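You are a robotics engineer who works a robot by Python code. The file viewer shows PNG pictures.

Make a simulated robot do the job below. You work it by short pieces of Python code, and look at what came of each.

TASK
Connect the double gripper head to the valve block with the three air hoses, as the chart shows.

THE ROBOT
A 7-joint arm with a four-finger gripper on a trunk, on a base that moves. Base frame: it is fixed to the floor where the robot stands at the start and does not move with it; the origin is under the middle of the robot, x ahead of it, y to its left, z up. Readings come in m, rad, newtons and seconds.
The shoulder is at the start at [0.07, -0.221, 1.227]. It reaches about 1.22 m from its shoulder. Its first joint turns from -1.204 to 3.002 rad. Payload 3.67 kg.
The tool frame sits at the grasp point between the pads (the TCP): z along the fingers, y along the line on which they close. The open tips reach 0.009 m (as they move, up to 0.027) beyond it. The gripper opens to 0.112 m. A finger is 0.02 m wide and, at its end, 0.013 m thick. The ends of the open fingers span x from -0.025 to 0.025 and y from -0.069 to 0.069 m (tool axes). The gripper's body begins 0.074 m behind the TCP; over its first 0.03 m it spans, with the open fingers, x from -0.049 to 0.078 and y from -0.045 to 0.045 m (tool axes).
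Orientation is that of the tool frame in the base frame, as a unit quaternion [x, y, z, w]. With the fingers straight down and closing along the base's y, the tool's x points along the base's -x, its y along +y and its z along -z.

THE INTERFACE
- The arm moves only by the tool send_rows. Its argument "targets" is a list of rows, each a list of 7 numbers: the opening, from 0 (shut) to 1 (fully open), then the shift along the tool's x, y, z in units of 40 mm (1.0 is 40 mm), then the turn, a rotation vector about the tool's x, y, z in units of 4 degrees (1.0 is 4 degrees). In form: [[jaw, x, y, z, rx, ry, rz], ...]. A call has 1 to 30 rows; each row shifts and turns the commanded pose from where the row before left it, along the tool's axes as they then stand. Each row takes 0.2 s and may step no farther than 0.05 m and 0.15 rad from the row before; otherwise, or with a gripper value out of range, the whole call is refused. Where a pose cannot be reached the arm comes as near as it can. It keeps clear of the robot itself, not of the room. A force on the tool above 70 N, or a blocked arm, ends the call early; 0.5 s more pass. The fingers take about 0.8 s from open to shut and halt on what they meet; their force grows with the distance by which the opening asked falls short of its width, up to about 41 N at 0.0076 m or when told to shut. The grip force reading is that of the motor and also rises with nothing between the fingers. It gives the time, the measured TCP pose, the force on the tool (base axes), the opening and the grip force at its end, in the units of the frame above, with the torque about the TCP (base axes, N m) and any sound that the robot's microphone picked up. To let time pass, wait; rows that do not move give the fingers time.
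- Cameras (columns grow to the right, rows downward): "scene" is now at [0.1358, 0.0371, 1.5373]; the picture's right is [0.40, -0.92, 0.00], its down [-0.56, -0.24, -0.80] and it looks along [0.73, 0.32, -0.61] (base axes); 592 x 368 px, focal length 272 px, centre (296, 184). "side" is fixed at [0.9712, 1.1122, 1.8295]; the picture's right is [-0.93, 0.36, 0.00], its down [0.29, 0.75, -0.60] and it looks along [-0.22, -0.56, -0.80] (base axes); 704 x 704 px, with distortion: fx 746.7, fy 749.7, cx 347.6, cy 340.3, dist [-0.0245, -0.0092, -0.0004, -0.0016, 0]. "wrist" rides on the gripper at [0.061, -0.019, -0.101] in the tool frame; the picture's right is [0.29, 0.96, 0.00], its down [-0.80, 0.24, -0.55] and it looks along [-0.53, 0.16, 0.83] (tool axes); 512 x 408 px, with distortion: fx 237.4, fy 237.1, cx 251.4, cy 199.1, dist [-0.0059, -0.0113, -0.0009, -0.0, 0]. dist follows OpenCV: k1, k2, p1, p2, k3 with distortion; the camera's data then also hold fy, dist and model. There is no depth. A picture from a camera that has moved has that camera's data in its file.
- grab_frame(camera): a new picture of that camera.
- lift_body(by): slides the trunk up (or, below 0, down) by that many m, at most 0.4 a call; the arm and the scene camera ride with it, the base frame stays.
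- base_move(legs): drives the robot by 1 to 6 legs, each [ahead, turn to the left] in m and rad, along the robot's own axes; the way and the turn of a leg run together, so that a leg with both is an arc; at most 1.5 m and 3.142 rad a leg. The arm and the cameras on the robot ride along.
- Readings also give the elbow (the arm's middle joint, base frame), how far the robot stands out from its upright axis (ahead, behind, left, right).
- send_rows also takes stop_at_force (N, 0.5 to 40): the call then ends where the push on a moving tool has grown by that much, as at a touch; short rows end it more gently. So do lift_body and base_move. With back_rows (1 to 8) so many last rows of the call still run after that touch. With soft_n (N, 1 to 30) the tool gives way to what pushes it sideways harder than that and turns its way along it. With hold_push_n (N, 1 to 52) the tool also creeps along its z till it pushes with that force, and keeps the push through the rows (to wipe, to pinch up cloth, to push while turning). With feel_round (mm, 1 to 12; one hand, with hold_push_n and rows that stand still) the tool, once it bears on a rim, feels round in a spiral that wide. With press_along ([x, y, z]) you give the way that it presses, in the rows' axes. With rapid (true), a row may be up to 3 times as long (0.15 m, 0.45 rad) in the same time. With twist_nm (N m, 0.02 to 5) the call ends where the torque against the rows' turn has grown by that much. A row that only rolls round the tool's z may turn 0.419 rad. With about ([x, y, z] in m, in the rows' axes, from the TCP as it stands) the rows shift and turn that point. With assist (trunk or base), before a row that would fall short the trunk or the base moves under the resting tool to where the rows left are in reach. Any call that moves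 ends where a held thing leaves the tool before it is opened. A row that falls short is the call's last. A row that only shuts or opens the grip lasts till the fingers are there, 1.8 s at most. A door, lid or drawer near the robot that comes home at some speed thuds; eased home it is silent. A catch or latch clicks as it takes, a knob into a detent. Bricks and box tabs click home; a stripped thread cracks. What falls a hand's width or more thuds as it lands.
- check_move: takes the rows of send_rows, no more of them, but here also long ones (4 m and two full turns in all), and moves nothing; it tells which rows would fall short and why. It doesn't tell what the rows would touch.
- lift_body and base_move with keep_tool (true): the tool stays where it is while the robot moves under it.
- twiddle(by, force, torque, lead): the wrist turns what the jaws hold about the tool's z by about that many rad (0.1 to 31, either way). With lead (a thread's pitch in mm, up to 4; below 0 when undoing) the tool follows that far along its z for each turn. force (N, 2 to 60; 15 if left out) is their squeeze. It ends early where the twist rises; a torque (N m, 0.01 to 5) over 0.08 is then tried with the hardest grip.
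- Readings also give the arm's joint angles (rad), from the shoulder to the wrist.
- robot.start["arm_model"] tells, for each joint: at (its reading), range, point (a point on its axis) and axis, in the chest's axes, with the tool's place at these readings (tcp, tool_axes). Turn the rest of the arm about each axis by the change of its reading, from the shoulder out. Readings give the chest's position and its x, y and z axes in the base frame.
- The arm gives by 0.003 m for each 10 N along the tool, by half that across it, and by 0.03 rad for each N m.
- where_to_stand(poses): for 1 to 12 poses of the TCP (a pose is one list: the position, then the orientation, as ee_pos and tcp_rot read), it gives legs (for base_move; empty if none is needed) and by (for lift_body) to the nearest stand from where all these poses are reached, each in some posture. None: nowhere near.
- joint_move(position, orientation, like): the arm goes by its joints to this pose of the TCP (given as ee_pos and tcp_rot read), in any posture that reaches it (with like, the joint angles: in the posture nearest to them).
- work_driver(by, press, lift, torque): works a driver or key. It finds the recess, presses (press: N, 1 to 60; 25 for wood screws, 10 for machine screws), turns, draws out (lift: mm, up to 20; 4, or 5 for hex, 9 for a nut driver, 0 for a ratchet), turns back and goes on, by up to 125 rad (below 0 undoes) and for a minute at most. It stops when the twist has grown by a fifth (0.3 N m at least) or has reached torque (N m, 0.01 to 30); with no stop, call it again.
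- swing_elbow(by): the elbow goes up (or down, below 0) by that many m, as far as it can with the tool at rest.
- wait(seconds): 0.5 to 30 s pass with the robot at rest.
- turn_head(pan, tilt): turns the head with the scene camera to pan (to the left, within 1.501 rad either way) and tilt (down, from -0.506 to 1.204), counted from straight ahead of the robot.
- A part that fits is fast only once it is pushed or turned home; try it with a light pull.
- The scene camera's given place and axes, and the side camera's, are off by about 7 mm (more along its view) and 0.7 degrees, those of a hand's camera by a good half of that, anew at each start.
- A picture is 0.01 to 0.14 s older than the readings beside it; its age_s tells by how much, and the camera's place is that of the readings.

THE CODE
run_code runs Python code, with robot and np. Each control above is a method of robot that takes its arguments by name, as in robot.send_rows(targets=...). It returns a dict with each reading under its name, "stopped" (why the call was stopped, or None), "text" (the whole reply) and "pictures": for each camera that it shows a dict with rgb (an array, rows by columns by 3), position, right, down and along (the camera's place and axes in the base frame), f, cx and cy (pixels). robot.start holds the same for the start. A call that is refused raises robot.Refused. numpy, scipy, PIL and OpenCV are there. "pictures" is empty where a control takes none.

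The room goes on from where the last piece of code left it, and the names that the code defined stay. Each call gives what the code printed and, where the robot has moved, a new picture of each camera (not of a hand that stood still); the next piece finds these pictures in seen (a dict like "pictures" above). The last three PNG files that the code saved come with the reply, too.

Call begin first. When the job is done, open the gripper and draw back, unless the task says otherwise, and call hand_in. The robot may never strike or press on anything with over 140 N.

Request:
begin()

```text
The code runs in /workdir/runs/start0.
time_s: 0.0
ee_pos: [0.341, 0.4057, 1.249]
tcp_rot: [0.001, 1.0, 0.0, 0.0]
contact_force: [-0.7, 0.3, -0.1]
ft_torque: [0.01, 0.01, 0.01]
gripper_width: 0.1122
grasp_force: 0.0
joint angles: [2.054, -0.271, 1.744, 1.67, 2.035, 1.555, -1.161]
elbow: [0.5026, -0.0501, 1.4589]
trunk travel left (down, up): [-0.675, 0.165]
robot x, y, heading: [0.0038, -0.002, 0.009]
stands out: [0.596, 0.28, 0.485, 0.304]
chest position: [0.0011, -0.0, 1.2269]
chest axes: [[1.0, 0.0, -0.0002], [0.0, 1.0, 0.0], [0.0002, 0.0, 1.0]]
head pan, tilt: [0.408, 0.651]
at 0 s; pictures: scene, wrist, side
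```

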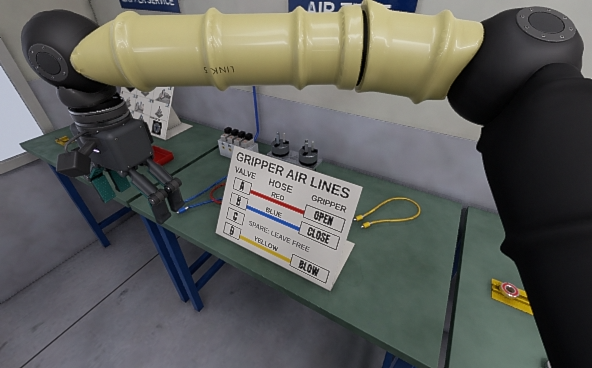

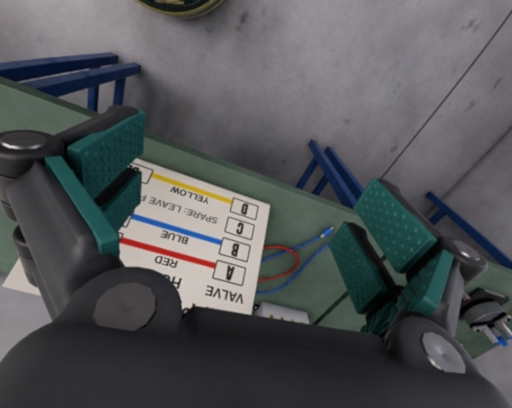

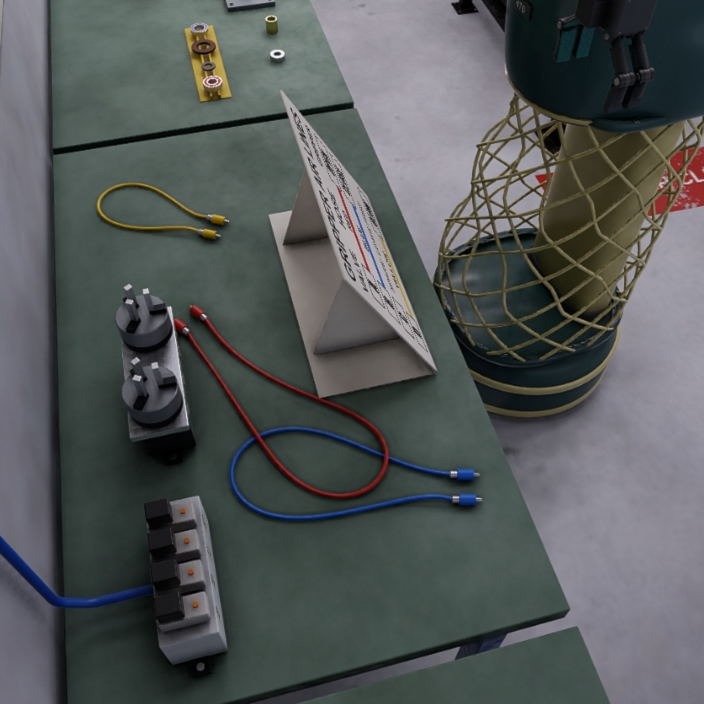

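```python
import cv2, json
from PIL import Image
print(robot.start.keys())
for k,v in robot.start.items():
    if k not in('pictures','text'): print(k,v)
P=robot.start['pictures']
for c in P:
    print(c,{k:v for k,v in P[c].items() if k!='rgb'})
def crop(p,x0,y0,x1,y1,s,name):
    im=p['rgb'] if isinstance(p,dict) else p
    im=np.ascontiguousarray(im[y0:y1,x0:x1]).astype(np.uint8)
    im=cv2.resize(im,None,fx=s,fy=s,interpolation=cv2.INTER_CUBIC)
    Image.fromarray(im).save(name)
crop(P['scene'],150,100,450,320,4,'a.png')
crop(P['side'],80,260,400,704,3,'b.png')
print([m for m in dir(robot) if not m.startswith('_')])
```

```text
dict_keys(['stopped', 'text', 'time_s', 'ee_pos', 'tcp_rot', 'contact_force', 'ft_torque', 'gripper_width', 'grasp_force', 'joint angles', 'elbow', 'trunk travel left (down, up)', 'robot x, y, heading', 'stands out', 'chest position', 'chest axes', 'head pan, tilt', 'pictures', 'arm_model'])
stopped None
time_s 0.0
ee_pos [0.341, 0.4057, 1.249]
tcp_rot [0.001, 1.0, 0.0, 0.0]
contact_force [-0.7, 0.3, -0.1]
ft_torque [0.01, 0.01, 0.01]
gripper_width 0.1122
grasp_force 0.0
joint angles [2.054, -0.271, 1.744, 1.67, 2.035, 1.555, -1.161]
elbow [0.5026, -0.0501, 1.4589]
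trunk travel left (down, up) [-0.675, 0.165]
robot x, y, heading [0.0038, -0.002, 0.009]
stands out [0.596, 0.28, 0.485, 0.304]
chest position [0.0011, -0.0, 1.2269]
chest axes [[1.0, 0.0, -0.0002], [0.0, 1.0, 0.0], [0.0002, 0.0, 1.0]]
head pan, tilt [0.408, 0.651]
arm_model {'at': [2.0539, -0.27122, 1.74446, 1.67063, 2.03488, 1.55596, -1.16064], 'range': [[-1.15192, 2.96706], [-0.40143, 2.56563], [-2.56563, 2.56563], [0.03491, 2.51327], [-2.86234, 2.86234], [-2.00713, 2.00713], [-3.00197, 3.00197]], 'point': [[0.0698, -0.1362, 0.0001], [0.0698, -0.2215, 0.0001], [0.2029, -0.1797, 0.0699], [0.502, -0.0475, 0.234], [0.4708, 0.1066, 0.2482], [0.3411, 0.4061, 0.2435], [0.3411, 0.4061, 0.1885]], 'axis': [[0.0, -1.0, 0.0], [0.4646, 0.0, -0.8855], [0.8531, 0.2679, 0.4476], [-0.4166, -0.1665, 0.8937], [-0.3974, 0.9175, -0.0143], [-0.9176, -0.3975, -0.0009], [0.0007, 0.0008, -1.0]], 'slides': [False, False, False, False, False, False, False], 'tcp': [0.3413, 0.4063, 0.022], 'tool_axes': [[-1.0, 0.0014, -0.0007], [0.0014, 1.0, 0.0008], [0.0007, 0.0008, -1.0]]}
scene {'position': array([0.1358, 0.0371, 1.5373]), 'right': array([ 0.3977, -0.9175,  0.    ]), 'down': array([-0.5559, -0.241 , -0.7955]), 'along': array([ 0.7299,  0.3164, -0.6059]), 'f': 272.4, 'cx': 296.0, 'cy': 184.0, 'age_s': 0.07}
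wrist {'position': array([0.2801, 0.3879, 1.3502]), 'right': array([-2.867e-01,  9.580e-01,  2.000e-04]), 'down': array([0.7972, 0.2385, 0.5547]), 'along': array([ 0.5313,  0.1592, -0.832 ]), 'f': 237.4, 'cx': 251.4, 'cy': 199.1, 'fy': 237.1, 'dist': array([-0.0059, -0.0113, -0.0009, -0.    ,  0.    ]), 'model': 'radial', 'age_s': 0.074}
side {'position': array([0.9712, 1.1122, 1.8295]), 'right': array([-0.9315,  0.3637,  0.    ]), 'down': array([ 0.2912,  0.7458, -0.5991]), 'along': array([-0.2179, -0.5581, -0.8006]), 'f': 746.7, 'cx': 347.6, 'cy': 340.3, 'fy': 749.7, 'dist': array([-0.0245, -0.0092, -0.0004, -0.0016,  0.    ]), 'model': 'radial', 'age_s': 0.101}
['Refused', 'start']
at 0 s; pictures: a.png, b.png
```

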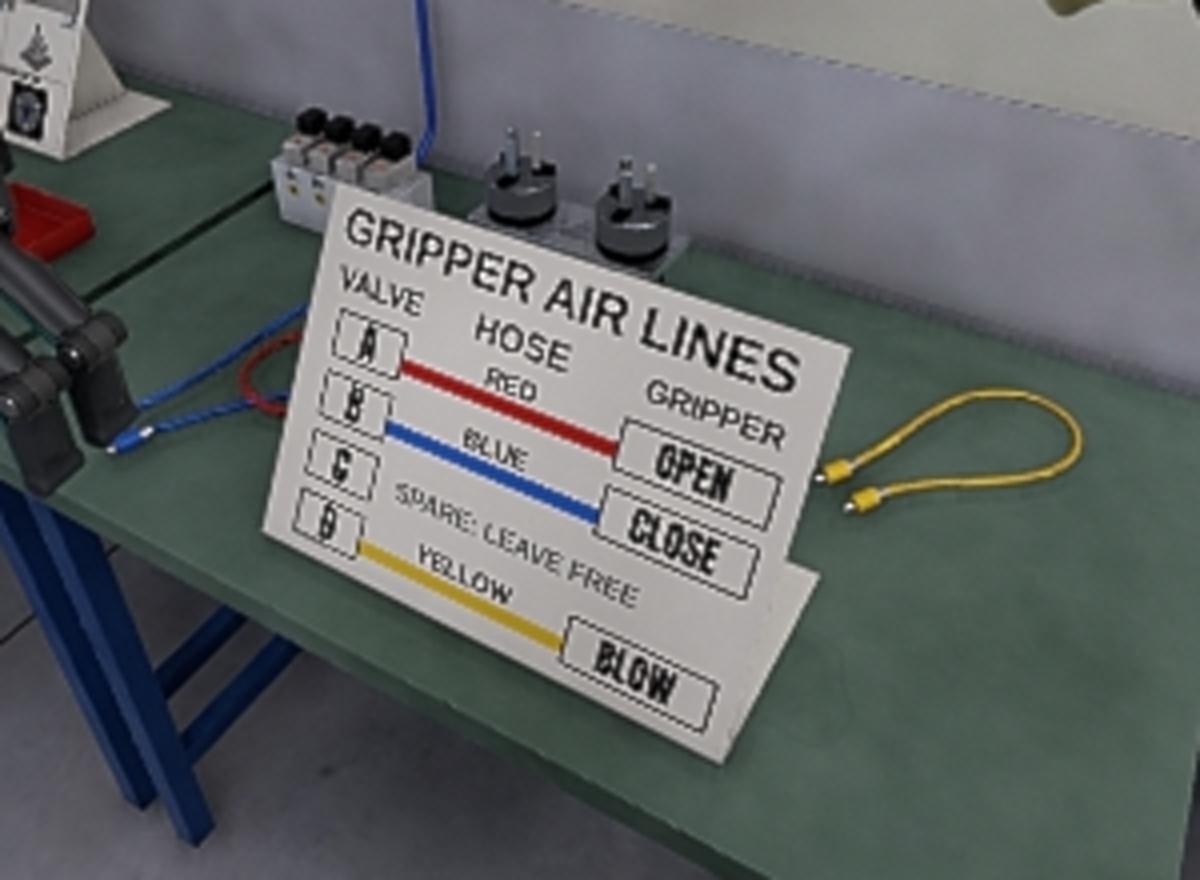

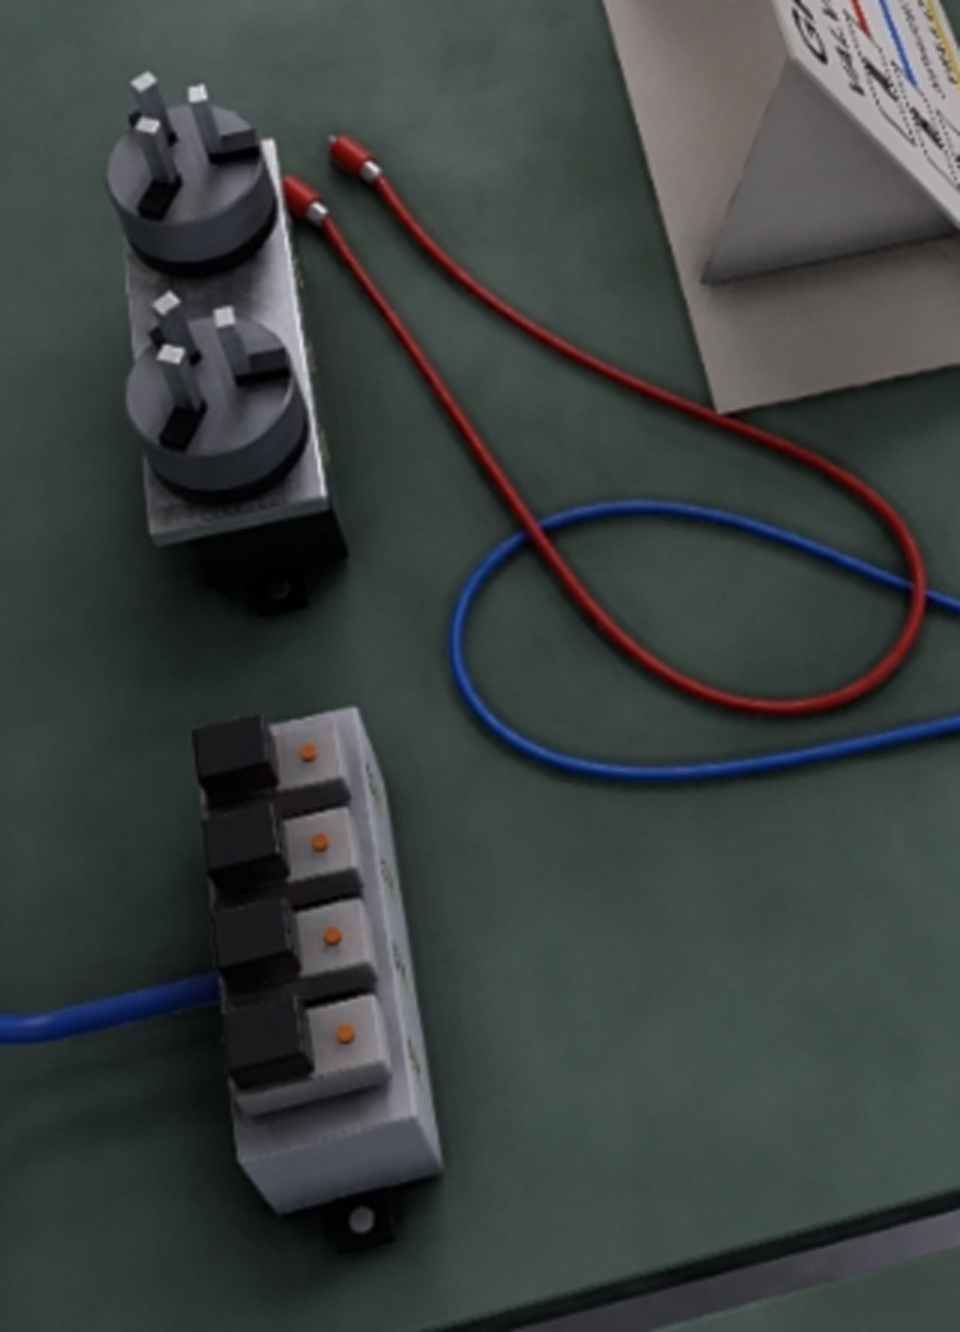

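```python
from scipy.spatial.transform import Rotation as Rot
np.set_printoptions(precision=4,suppress=True,linewidth=150)
def K(p):
    return np.array([[p['f'],0,p['cx']],[0,p.get('fy',p['f']),p['cy']],[0,0,1.]])
def D(p): return np.array(p.get('dist',np.zeros(5)),float)
def Rc(p): return np.array([p['right'],p['down'],p['along']],float).T
def ray(p,uv):
    n=cv2.undistortPoints(np.array([[uv]],float),K(p),D(p))[0,0]
    d=Rc(p)@np.array([n[0],n[1],1]); return np.array(p['position'],float),d/np.linalg.norm(d)
def proj(p,X):
    X=np.atleast_2d(np.array(X,float)); c=(X-p['position'])@Rc(p)
    uv,_=cv2.projectPoints(c,np.zeros(3),np.zeros(3),K(p),D(p)); return uv[:,0].squeeze()
def onz(p,uv,z):
    o,d=ray(p,uv); return o+d*(z-o[2])/d[2]
def tri(obs):
    A=np.zeros((3,3));b=np.zeros(3);rs=[ray(p,uv) for p,uv in obs]
    for o,d in rs:
        M=np.eye(3)-np.outer(d,d);A+=M;b+=M@o
    X=np.linalg.solve(A,b)
    return X,[float(np.round(np.linalg.norm(np.cross(X-o,d)),4)) for o,d in rs]
S0=P['scene'];D0=P['side'];W0=P['wrist']
def sc(x,y): return (x/4+150-.375,y/4+100-.375)
print('y1',tri([(S0,sc(835,472)),(D0,(208,234))]))
print('y2',tri([(S0,sc(864,499)),(D0,(217,219))]))
print('blue',tri([(S0,sc(127,440)),(D0,(467,499))]))
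print('chart top R',tri([(S0,sc(850,348)),(D0,(281,91))]))
print('chart top L',tri([(S0,sc(336,183)),(D0,(344,277))]))
print('chart bot L',tri([(S0,sc(263,530)),(D0,(437,373))]))
print('chart back R',tri([(S0,sc(820,577)),(D0,(269,214))]))
print('valve A coil',tri([(S0,sc(312,118)),(D0,(168,606))]))
print('valve D coil',tri([(S0,sc(396,141)),(D0,(157,509))]))
print('chuck1',tri([(S0,sc(522,175)),(D0,(152,388))]))
print('chuck2',tri([(S0,sc(634,210)),(D0,(143,315))]))
```

```text
y1 (array([0.8577, 0.1132, 0.8573]), [0.004, 0.004])
y2 (array([0.8326, 0.0829, 0.8591]), [0.0045, 0.0045])
blue (array([0.6524, 0.7415, 0.8382]), [0.0097, 0.0097])
chart top R (array([0.6963, 0.1031, 1.1128]), [0.0057, 0.0057])
chart top L (array([0.7463, 0.5172, 1.1158]), [0.0026, 0.0026])
chart bot L (array([0.6016, 0.5397, 0.854 ]), [0.0057, 0.0057])
chart back R (array([0.738 , 0.0981, 0.8528]), [0.0054, 0.0054])
valve A coil (array([1.0672, 0.7888, 0.9751]), [0.0038, 0.0038])
valve D coil (array([1.0528, 0.6681, 0.9763]), [0.0046, 0.0046])
chuck1 (array([1.0201, 0.4973, 0.9864]), [0.0061, 0.0061])
chuck2 (array([1.0044, 0.3663, 0.9841]), [0.0055, 0.0055])
at 0 s; pictures: none, as the robot has not moved
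```

```python
def ortho(p,z,x0,x1,y0,y1,res,name,grid=0.1):
    xs=np.arange(x1,x0,-res); ys=np.arange(y1,y0,-res)
    XX,YY=np.meshgrid(xs,ys,indexing='ij')
    pts=np.stack([XX,YY,np.full_like(XX,z)],-1).reshape(-1,3)
    uv=proj(p,pts).reshape(XX.shape+(2,)).astype(np.float32)
    im=cv2.remap(np.ascontiguousarray(p['rgb']).astype(np.uint8),uv[...,0],uv[...,1],cv2.INTER_CUBIC)
    for x in np.arange(np.ceil(x0/grid)*grid,x1,grid):
        r=int(round((x1-x)/res)); im[r:r+1,::4]=(255,255,255); cv2.putText(im,'%.2f'%x,(2,r-2),0,0.4,(255,255,0))
    for y in np.arange(np.ceil(y0/grid)*grid,y1,grid):
        c=int(round((y1-y)/res)); im[::4,c:c+1]=(255,255,255); cv2.putText(im,'%.2f'%y,(c+2,12),0,0.4,(255,255,0))
    Image.fromarray(im).save(name); return im
ortho(D0,0.853,0.45,1.25,-0.15,1.0,0.001,'a.png');
```

```text
at 0 s; pictures: a.png
```

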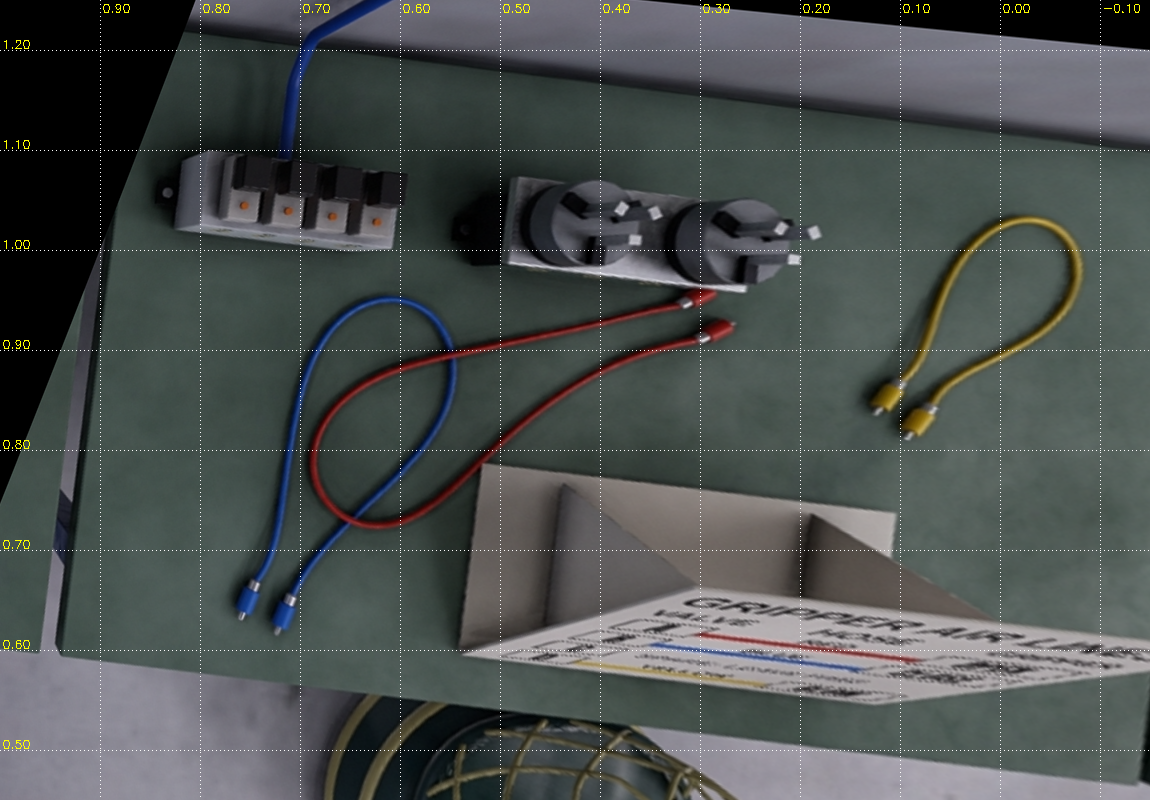

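```python
ims=[]
for pan,tilt in [(1.45,0.9),(0.9,1.1),(0.0,1.15),(-1.2,0.9)]:
    r=robot.turn_head(pan=pan,tilt=tilt)
    p=r['pictures'].get('scene') or robot.grab_frame(camera='scene')['pictures']['scene']
    ims.append(p['rgb'])
Image.fromarray(np.vstack([np.hstack(ims[:2]),np.hstack(ims[2:])]).astype(np.uint8)).save('a.png')
print(r['text'])
```

```text
time_s: 6.5
ee_pos: [0.341, 0.4057, 1.249]
tcp_rot: [0.001, 1.0, 0.0, 0.0]
contact_force: [0.4, -0.1, 0.1]
ft_torque: [-0.01, -0.01, -0.04]
gripper_width: 0.1122
grasp_force: 0.1
joint angles: [2.054, -0.271, 1.744, 1.67, 2.035, 1.557, -1.161]
elbow: [0.5029, -0.0461, 1.4613]
trunk travel left (down, up): [-0.675, 0.165]
robot x, y, heading: [0.0038, -0.002, 0.009]
stands out: [0.596, 0.28, 0.485, 0.304]
chest position: [0.0011, -0.0, 1.2269]
chest axes: [[1.0, 0.0, -0.0002], [0.0, 1.0, 0.0], [0.0002, 0.0, 1.0]]
head pan, tilt: [-1.199, 0.901]
at 6 s; pictures: scene, wrist, side, a.png
```

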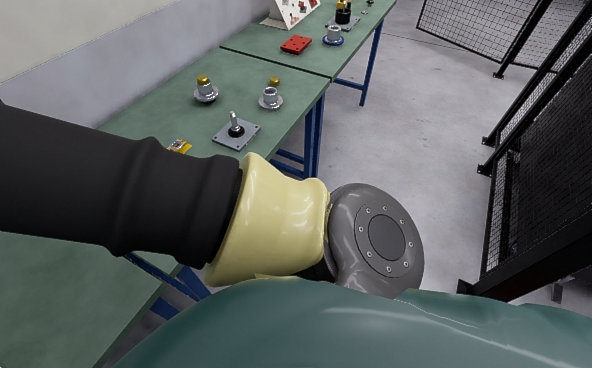

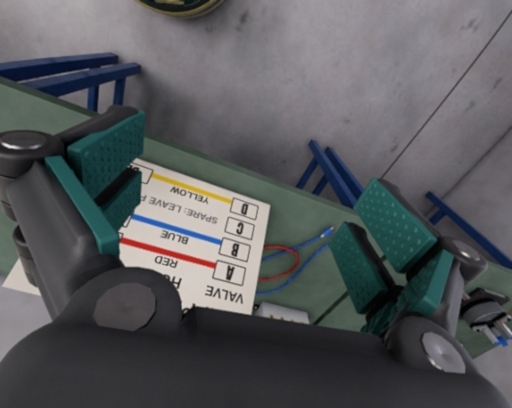

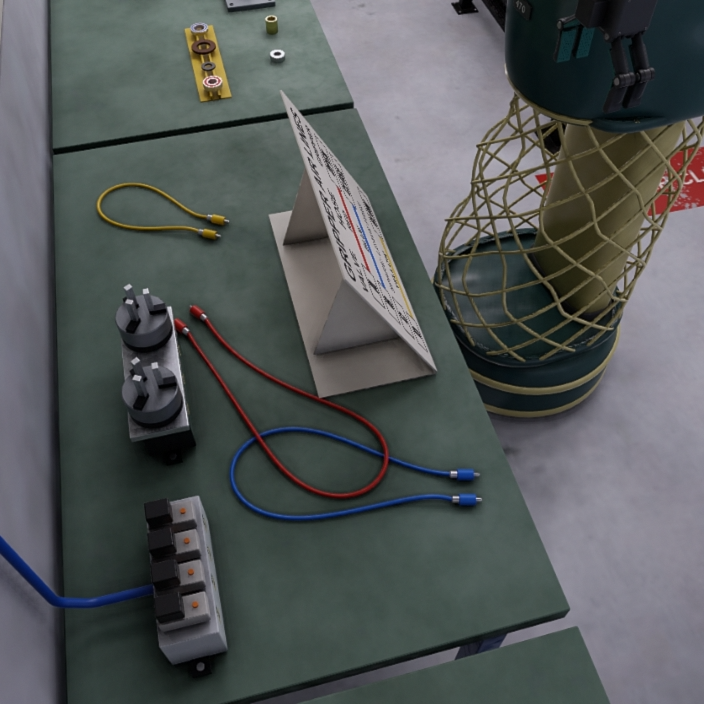

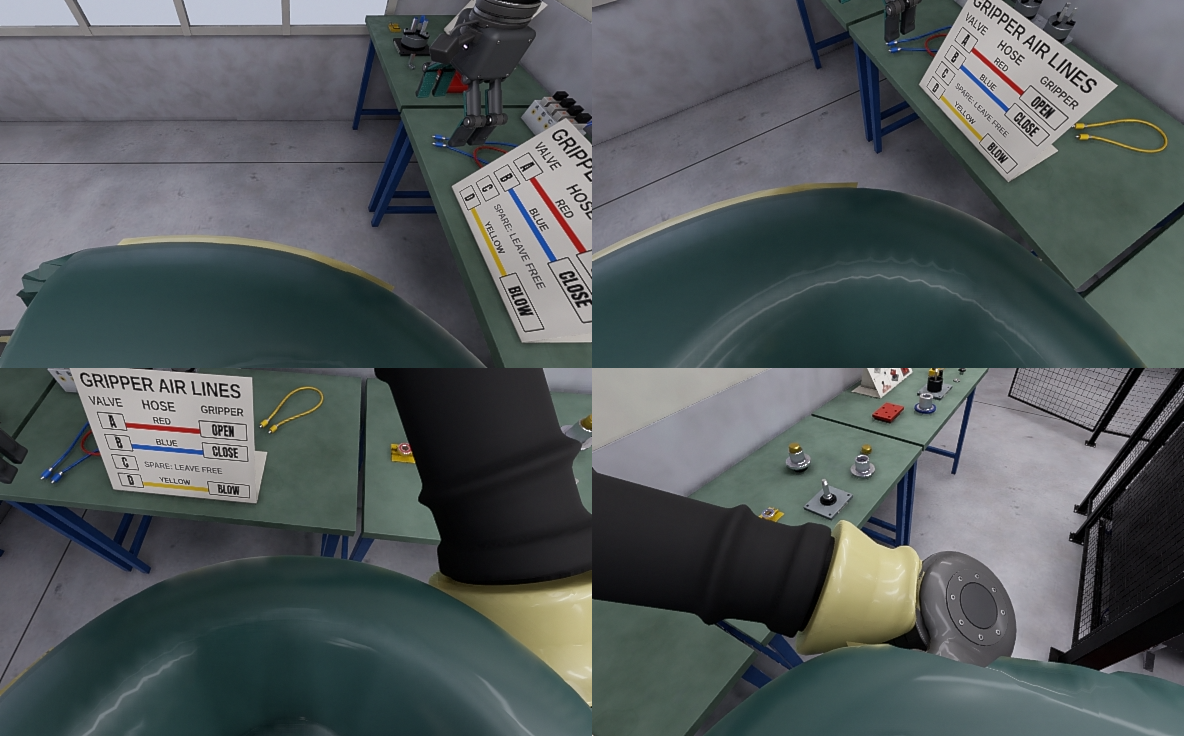

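```python
ims=[];LP=[]
for pan,tilt in [(-1.5,0.6),(1.5,0.3),(1.5,0.7)]:
    r=robot.turn_head(pan=pan,tilt=tilt)
    p=r['pictures'].get('scene') or robot.grab_frame(camera='scene')['pictures']['scene']
    ims.append(p['rgb']);LP.append(p)
Image.fromarray(np.vstack(ims).astype(np.uint8)).resize((592*3//2,368*9//2)).save('a.png')
print(onz(seen['scene'],(468,292),0),onz(seen['scene'],(485,170),0),onz(seen['scene'],(487,141),0))
```

```text
[-0.6206 -0.8376  0.    ] [-0.7397 -1.8247  0.    ] [-0.7668 -2.1711  0.    ]
at 12 s; pictures: scene, wrist, side, a.png
```

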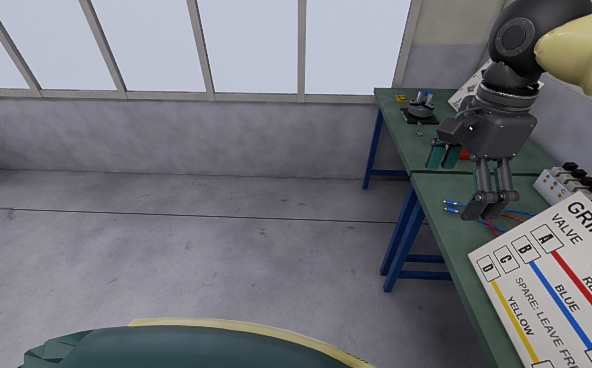

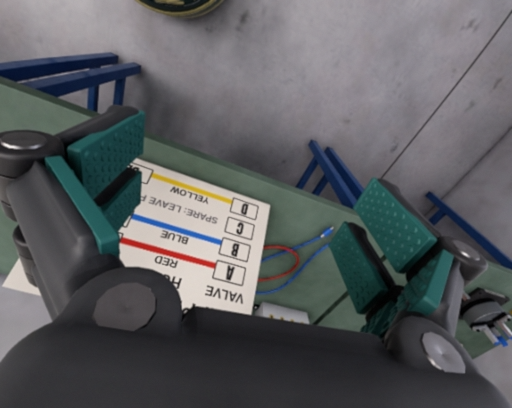

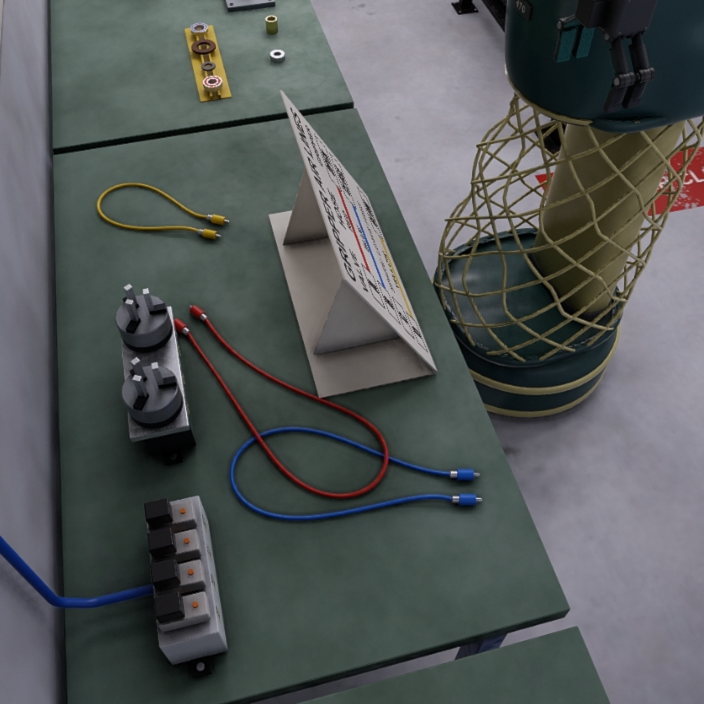

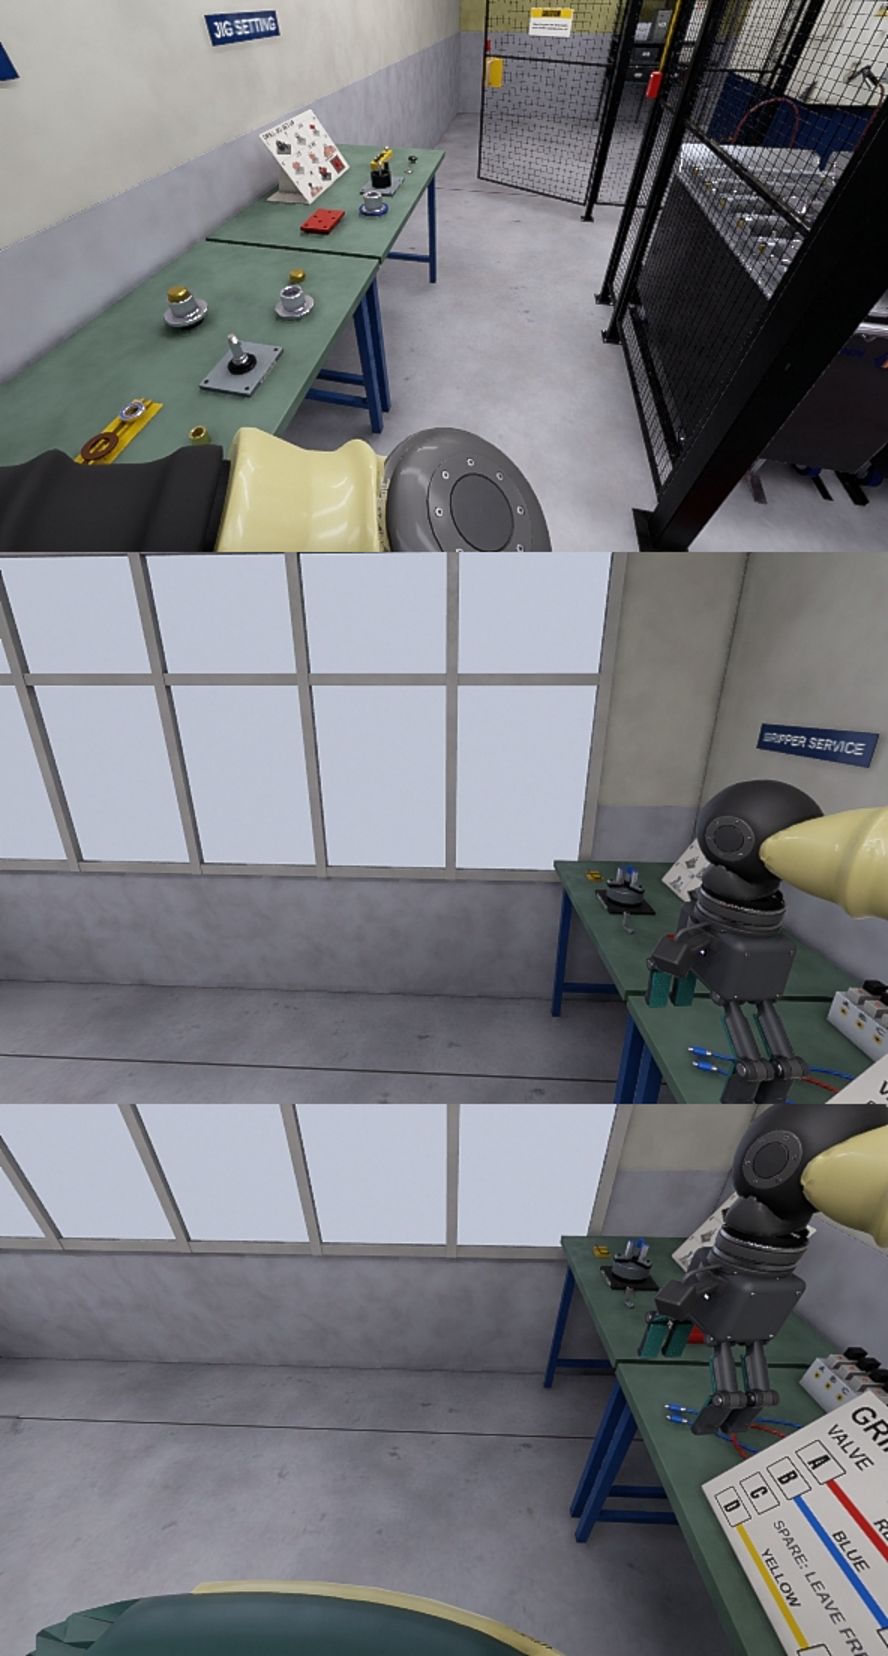

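```python
r=robot.lift_body(by=0.12)
print(r['stopped'],r['ee_pos'])
r=robot.base_move(legs=[[0,1.335],[0.73,0],[0,-1.40]])
print(r['text'])
r=robot.turn_head(pan=-0.1,tilt=0.7)
```

```text
None [0.3437, 0.4058, 1.368]
time_s: 25.0
ee_pos: [0.5384, 1.1158, 1.3673]
tcp_rot: [0.031, 1.0, 0.0, 0.0]
contact_force: [0.2, 0.6, 0.0]
ft_torque: [0.02, -0.01, 0.01]
gripper_width: 0.1122
grasp_force: 0.0
joint angles: [2.053, -0.271, 1.745, 1.67, 2.035, 1.557, -1.161]
elbow: [0.6697, 0.6541, 1.5787]
trunk travel left (down, up): [-0.794, 0.046]
robot x, y, heading: [0.1731, 0.7354, -0.061]
stands out: [0.596, 0.28, 0.485, 0.304]
chest position: [0.172, 0.7298, 1.3462]
chest axes: [[0.9982, -0.0599, -0.0001], [0.0599, 0.9982, -0.0003], [0.0002, 0.0003, 1.0]]
head pan, tilt: [1.499, 0.7]
at 27 s; pictures: scene, wrist, side
```

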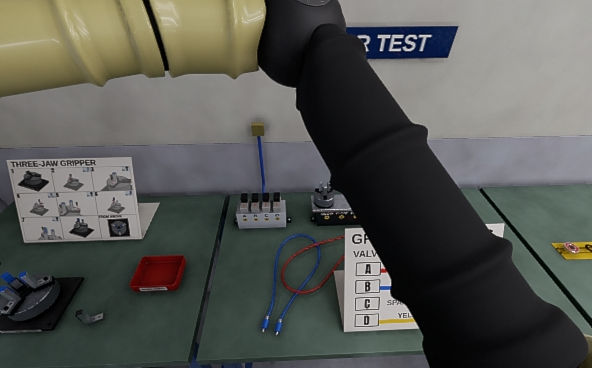

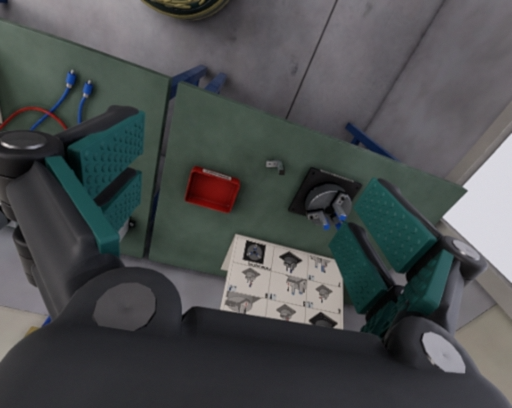

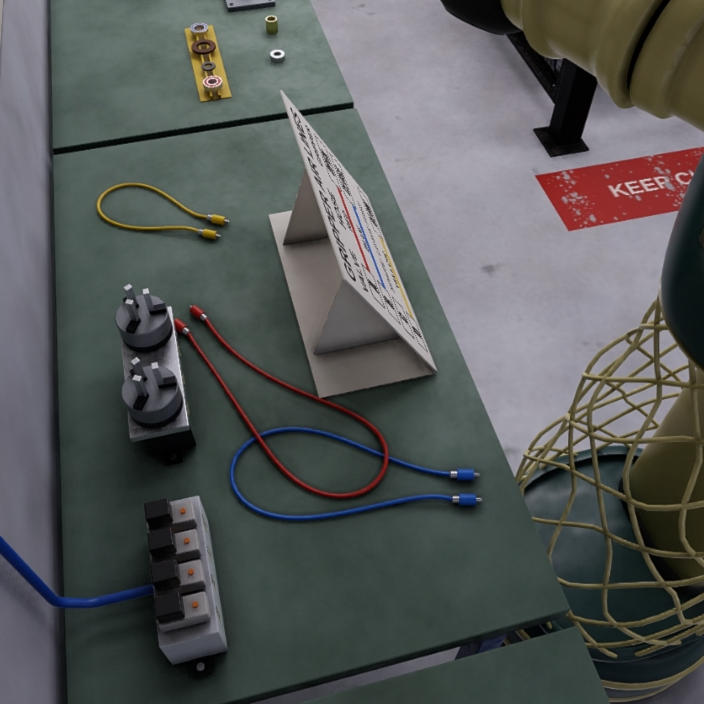

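```python
AM=robot.start['arm_model']
last=r
def upd(r):
    global last; last=r; return r
def pose(r=None):
    r=r or last
    return np.array(r['ee_pos'],float),Rot.from_quat(r['tcp_rot']).as_matrix()
def Rt(yaw,tilt=0,roll=0):
    # yaw (deg): heading of tool -x ; tilt: fingers lean toward that heading; roll about heading
    R0=np.diag([-1.,1,-1])
    return Rot.from_euler('z',yaw,degrees=True).as_matrix()@Rot.from_euler('x',roll,degrees=True).as_matrix()@Rot.from_euler('y',-tilt,degrees=True).as_matrix()@R0
JAW=1.0
def mkrows(p0,R0,way,jaw,step=0.03,astep=0.1):
    rows=[]
    for p1,R1 in way:
        p1=np.array(p1,float)
        rv=Rot.from_matrix(R0.T@R1).as_rotvec()
        n=int(max(1,np.ceil(np.linalg.norm(p1-p0)/step),np.ceil(np.linalg.norm(rv)/astep)))
        Rk=R0.copy();dR=Rot.from_rotvec(rv/n).as_matrix()
        for i in range(n):
            d=Rk.T@((p1-p0)/n)
            rows.append([float(jaw)]+list(map(float,d/0.04))+list(map(float,np.degrees(rv/n)/4)))
            Rk=Rk@dR
        p0,R0=p1,R1
    return rows
def brief(r):
    print('t',r['time_s'],'pos',r['ee_pos'],'F',r['contact_force'],'T',r['ft_torque'],'w',r['gripper_width'],'g',r['grasp_force'],'stop',r['stopped'],*[ (k,r[k]) for k in r if 'sound' in k or 'mean' in k])
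def go(way,jaw=None,step=0.03,astep=0.1,quiet=False,**kw):
    global JAW
    if jaw is not None: JAW=jaw
    if isinstance(way,tuple): way=[way]
    p0,R0=pose()
    rows=mkrows(p0,R0,way,JAW,step,astep)
    for i in range(0,len(rows),30):
        r=upd(robot.send_rows(targets=rows[i:i+30],**kw))
        if r['stopped']: break
    if not quiet: brief(r)
    p,R=pose(); e=np.linalg.norm(p-way[-1][0]); ea=np.degrees(np.linalg.norm(Rot.from_matrix(R.T@way[-1][1]).as_rotvec()))
    if e>0.003 or ea>1.5: print('  off by %.4f m %.1f deg'%(e,ea))
    return r
def chk(way):
    if isinstance(way,tuple): way=[way]
    p0,R0=pose(); rows=mkrows(p0,R0,way,JAW,0.3,0.5)
    r=robot.check_move(targets=rows); print(r['text']); return r
def fk(q,r=None):
    r=r or last
    C=np.array(r['chest axes']).T;c=np.array(r['chest position'])
    R=np.eye(3);t=np.zeros(3);pts=[]
    for i in range(7):
        a=np.array(AM['axis'][i]);a=a/np.linalg.norm(a);p=np.array(AM['point'][i])
        pts.append(c+C@(R@p+t))
        Ri=Rot.from_rotvec(a*(q[i]-AM['at'][i])).as_matrix()
        t=t+R@(p-Ri@p);R=R@Ri
    return c+C@(R@np.array(AM['tcp'])+t),C@R@np.array(AM['tool_axes']).T,np.array(pts)
print(fk(last['joint angles']))
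YAW=-7
way=[((0.75,0.80,1.25),Rt(YAW,10)),((0.88,0.75,1.03),Rt(YAW,25))]
chk(way)
```

```text
(array([0.537 , 1.1149, 1.3686]), array([[-0.9982,  0.0606,  0.0007],
       [ 0.0606,  0.9982,  0.0006],
       [-0.0007,  0.0006, -1.    ]]), array([[0.2336, 0.5894, 1.3463],
       [0.2286, 0.5043, 1.3463],
       [0.364 , 0.5381, 1.4161],
       [0.6704, 0.6524, 1.5802],
       [0.6484, 0.808 , 1.5945],
       [0.5368, 1.1147, 1.5901],
       [0.5368, 1.1147, 1.5351]]))
every row is in reach
at 27 s; pictures: scene, wrist, side
```

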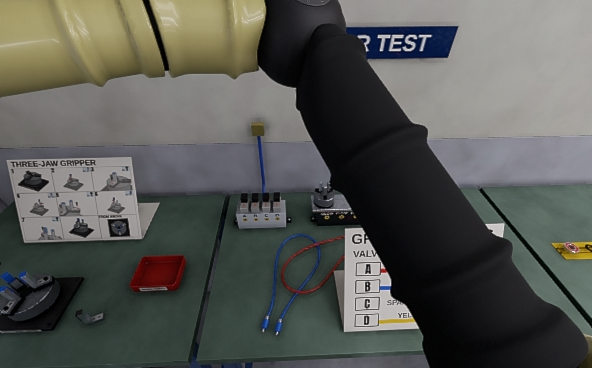

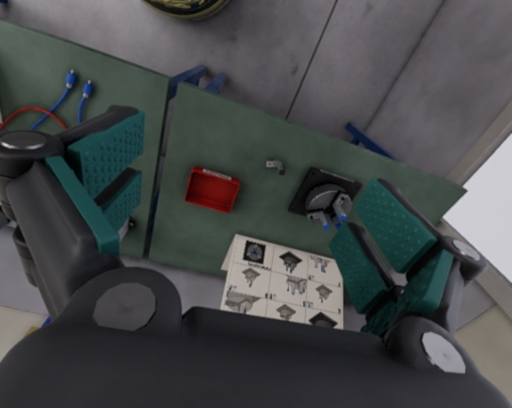

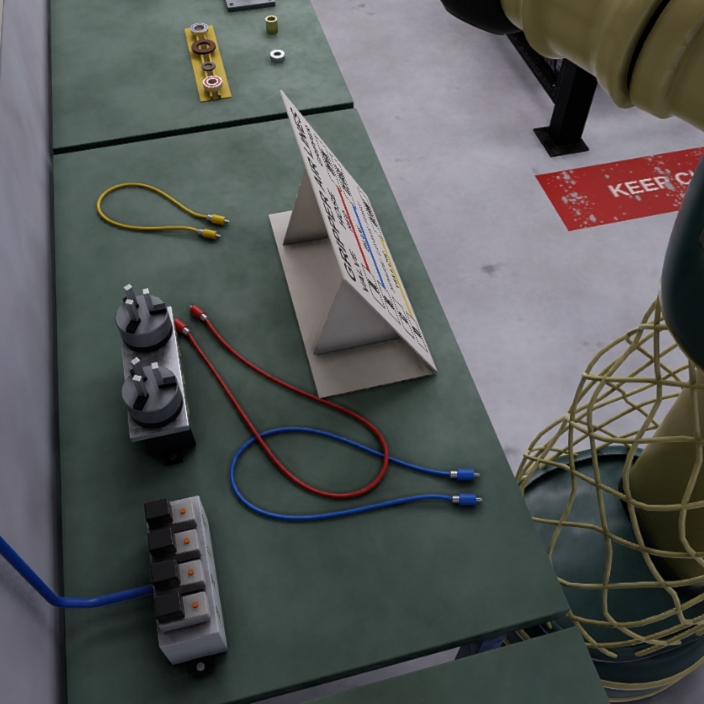

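```python
r=go(way[0]); print(r['elbow'],r['joint angles'])
r=go(way[1]); print(r['elbow'],r['joint angles'], r['chest position'])
LOG={}
def snap(name=None,cam='wrist'):
    r=robot.grab_frame(camera=cam); p=dict(r['pictures'][cam]); p['tcp']=pose()
    if name: LOG[name]=p
    return p
def big(p,name,s=2.5,flip=True,box=None,gam=1.0):
    im=np.ascontiguousarray(p['rgb']).astype(np.uint8)
    x0,y0,x1,y1=box or (0,0,im.shape[1],im.shape[0])
    im=cv2.resize(im[y0:y1,x0:x1],None,fx=s,fy=s,interpolation=cv2.INTER_CUBIC)
    if gam!=1: im=(255*(im/255.)**gam).astype(np.uint8)
    if flip: im=im[::-1,::-1]
    Image.fromarray(np.ascontiguousarray(im)).save(name)
p=snap('v1'); big(p,'a.png')
```

```text
t 31.0 pos [0.7514, 0.7981, 1.2501] F [0.4, 0.2, 0.0] T [0.01, 0.03, 0.04] w 0.1122 g 0.0 stop None
[0.6885, 0.3258, 1.5128] [1.915, 0.368, 1.484, 2.053, 1.703, 1.487, -1.41]
t 33.3 pos [0.8794, 0.7521, 1.0321] F [0.3, 0.0, -0.6] T [-0.02, -0.02, -0.01] w 0.1122 g 0.1 stop None
  off by 0.0030 m 0.3 deg
[0.7139, 0.3152, 1.3934] [1.695, 0.375, 1.199, 1.944, 1.105, 1.278, -1.379] [0.1729, 0.7301, 1.3473]
at 33 s; pictures: scene, wrist, side, a.png
```

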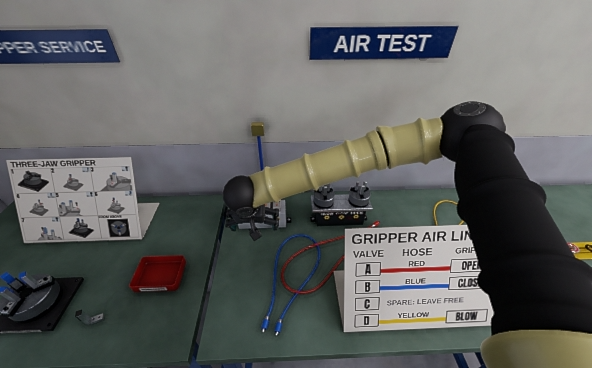

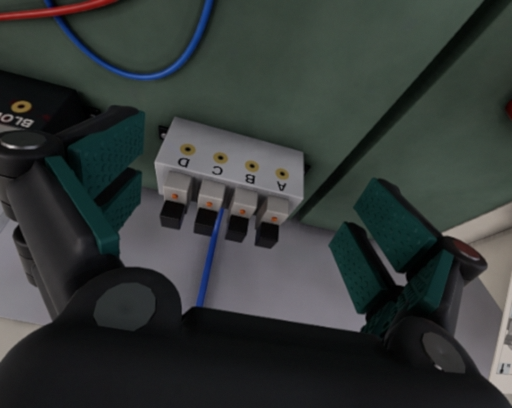

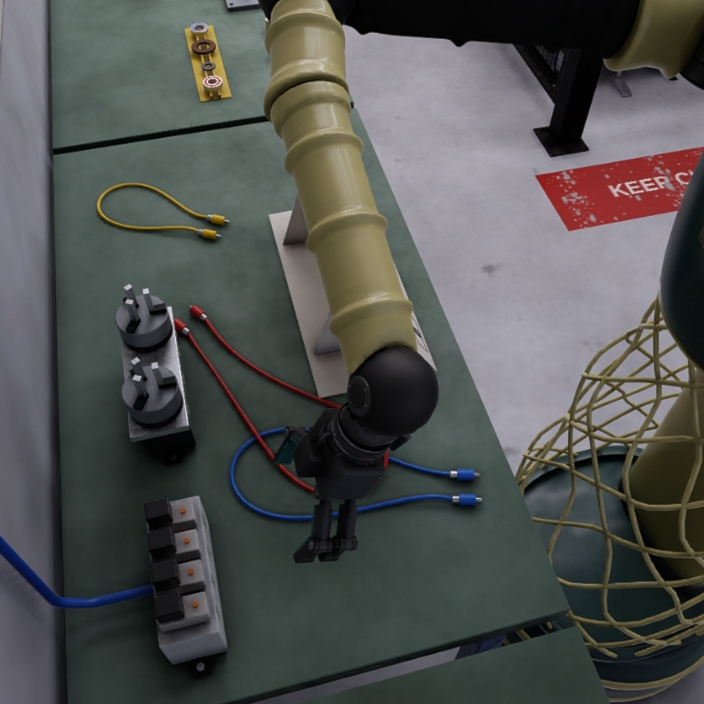

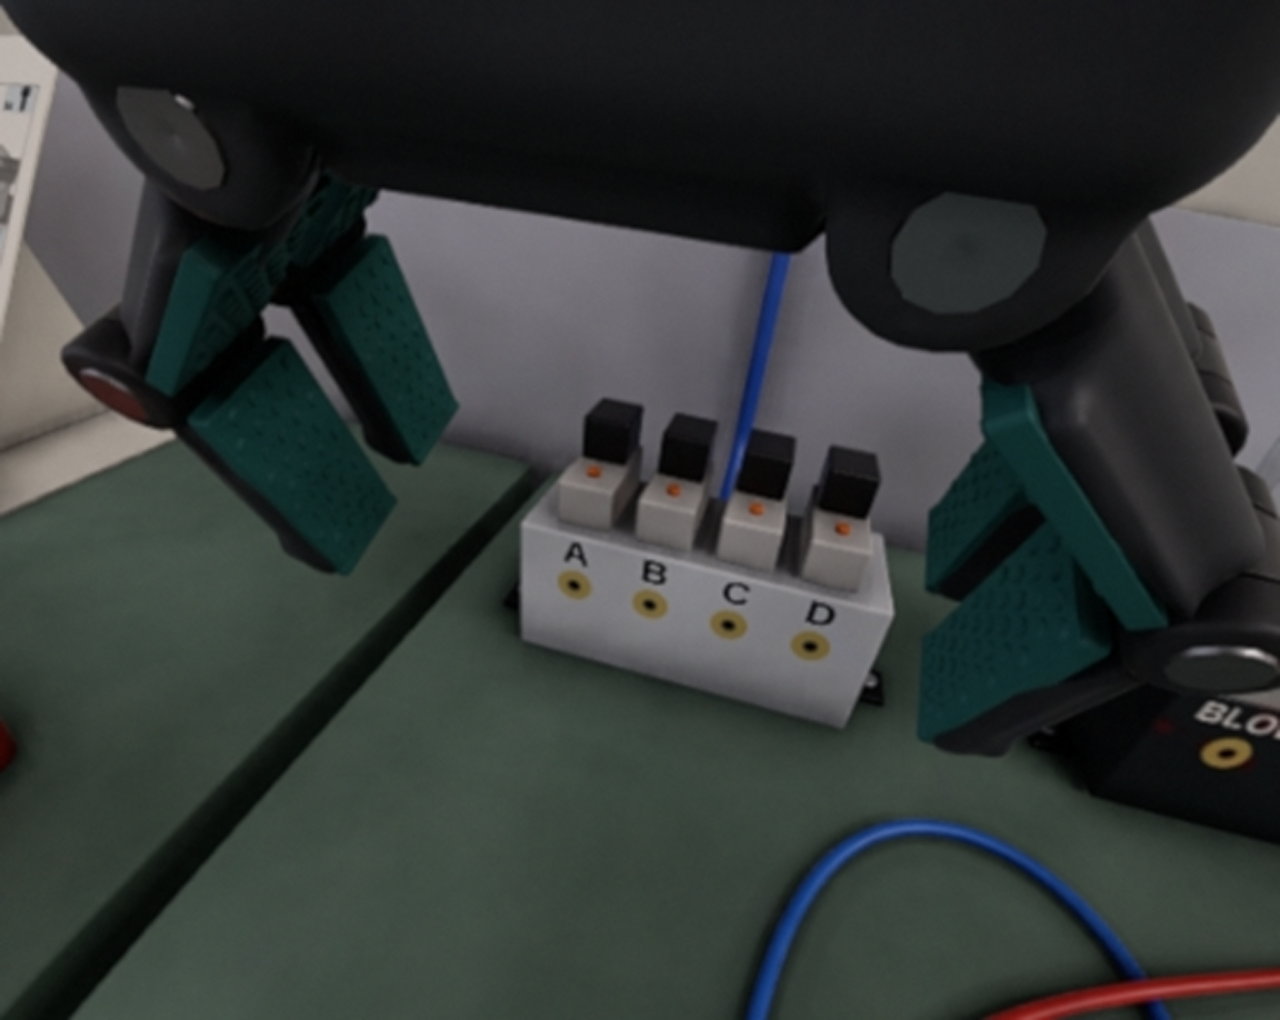

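```python
r=upd(robot.swing_elbow(by=0.25)); print(r['text'])
# chart surface points
TL=np.array([0.7463,0.5172,1.118]);TR=np.array([0.6963,0.1031,1.118]);BL=np.array([0.598,0.54,0.853]);BR=np.array([0.548,0.125,0.853])
KL=np.array([0.787,0.517,0.856]);KR=np.array([0.738,0.103,0.856])
uu=np.linspace(0,1,25)
CH=np.array([ (1-a)*((1-b)*TL+b*TR)+a*((1-b)*BL+b*BR) for a in uu for b in uu])
def segd(Pts,a,b):
    t=np.clip((Pts-a)@(b-a)/((b-a)@(b-a)),0,1); return np.linalg.norm(Pts-(a+t[:,None]*(b-a)),axis=1).min()
def clear(q=None,r=None):
    r=r or last; q=r['joint angles'] if q is None else q
    p,R,J=fk(q,r)
    cam=p+R@np.array([0.061,-0.019,-0.101])
    return dict(upper=round(segd(CH,J[1],J[3])-0.07,3),fore=round(segd(CH,J[3],J[5])-0.06,3),hand=round(segd(CH,J[5],p-0.074*R[:,2])-0.065,3),cam=round(segd(CH,cam,cam+1e-3)-0.04,3))
print(clear())
```

```text
time_s: 35.8
ee_pos: [0.8786, 0.7497, 1.0312]
tcp_rot: [0.062, 0.974, -0.012, 0.217]
contact_force: [-0.1, -0.3, 0.7]
ft_torque: [0.0, -0.01, 0.01]
gripper_width: 0.1122
grasp_force: 0.0
joint angles: [2.25, -0.108, 0.531, 1.948, 1.4, 0.524, -1.066]
elbow: [0.6541, 0.5567, 1.647]
trunk travel left (down, up): [-0.794, 0.046]
robot x, y, heading: [0.1731, 0.7354, -0.061]
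stands out: [0.735, 0.28, 0.3, 0.3]
chest position: [0.1728, 0.7297, 1.3464]
chest axes: [[0.9983, -0.0591, -0.0006], [0.0591, 0.9983, 0.001], [0.0006, -0.001, 1.0]]
head pan, tilt: [-0.101, 0.7]
{'upper': np.float64(0.414), 'fore': np.float64(0.213), 'hand': np.float64(0.19), 'cam': np.float64(0.19)}
at 36 s; pictures: scene, wrist, side
```

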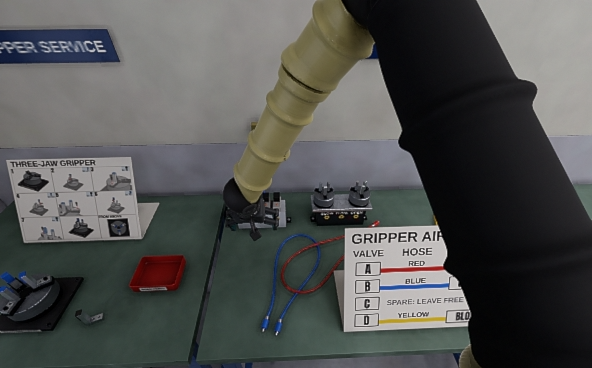

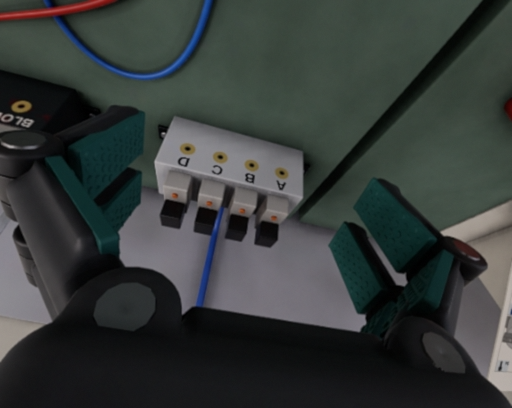

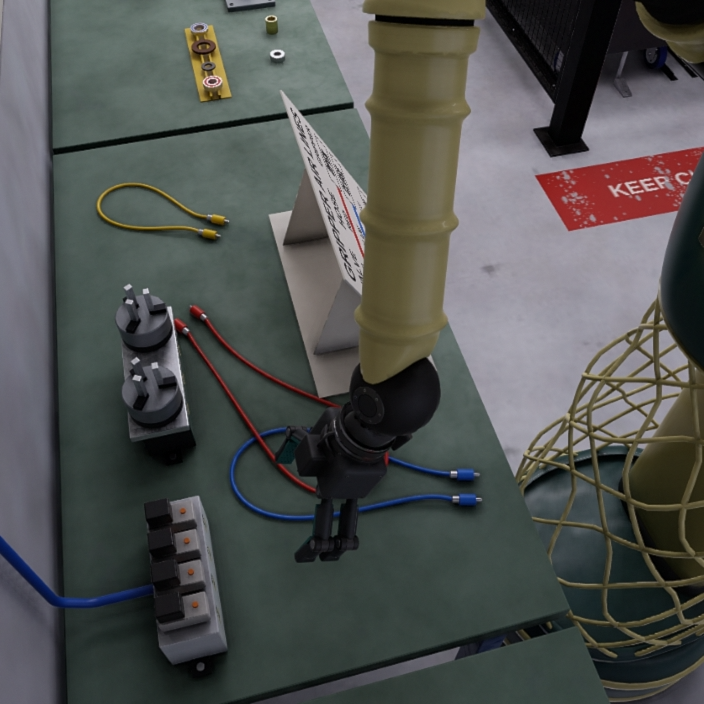

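```python
def stop(): 
    return upd(robot.send_rows(targets=[[JAW,0,0,0,0,0,0]]))
snap('v1b')
for n,(p_,R_) in dict(v2=((0.945,0.735,0.93),Rt(-7,22)),v3=((0.92,0.80,0.94),Rt(-35,15)),v4=((0.92,0.66,0.94),Rt(20,15))).items():
    r=go((p_,R_)); print(clear(),r['elbow']); snap(n)
for n,f in zip(['v2','v3','v4'],'abc'): big(LOG[n],f+'.png',2)
```

```text
t 37.9 pos [0.9458, 0.7371, 0.9299] F [0.2, -0.7, 0.0] T [-0.03, 0.01, 0.03] w 0.1122 g 0.0 stop None
{'upper': np.float64(0.341), 'fore': np.float64(0.171), 'hand': np.float64(0.193), 'cam': np.float64(0.215)} [0.7055, 0.5501, 1.5461]
t 39.6 pos [0.9208, 0.8, 0.9383] F [-0.2, -0.1, -0.1] T [-0.01, 0.0, 0.01] w 0.1122 g 0.1 stop None
{'upper': np.float64(0.328), 'fore': np.float64(0.229), 'hand': np.float64(0.273), 'cam': np.float64(0.298)} [0.7118, 0.5768, 1.5298]
t 42.0 pos [0.9195, 0.6607, 0.9418] F [-0.4, 0.8, 0.4] T [0.04, 0.01, 0.03] w 0.1122 g 0.0 stop None
{'upper': np.float64(0.335), 'fore': np.float64(0.1), 'hand': np.float64(0.11), 'cam': np.float64(0.123)} [0.7027, 0.4077, 1.5453]
at 42 s; pictures: scene, wrist, side, a.png, b.png, c.png
```

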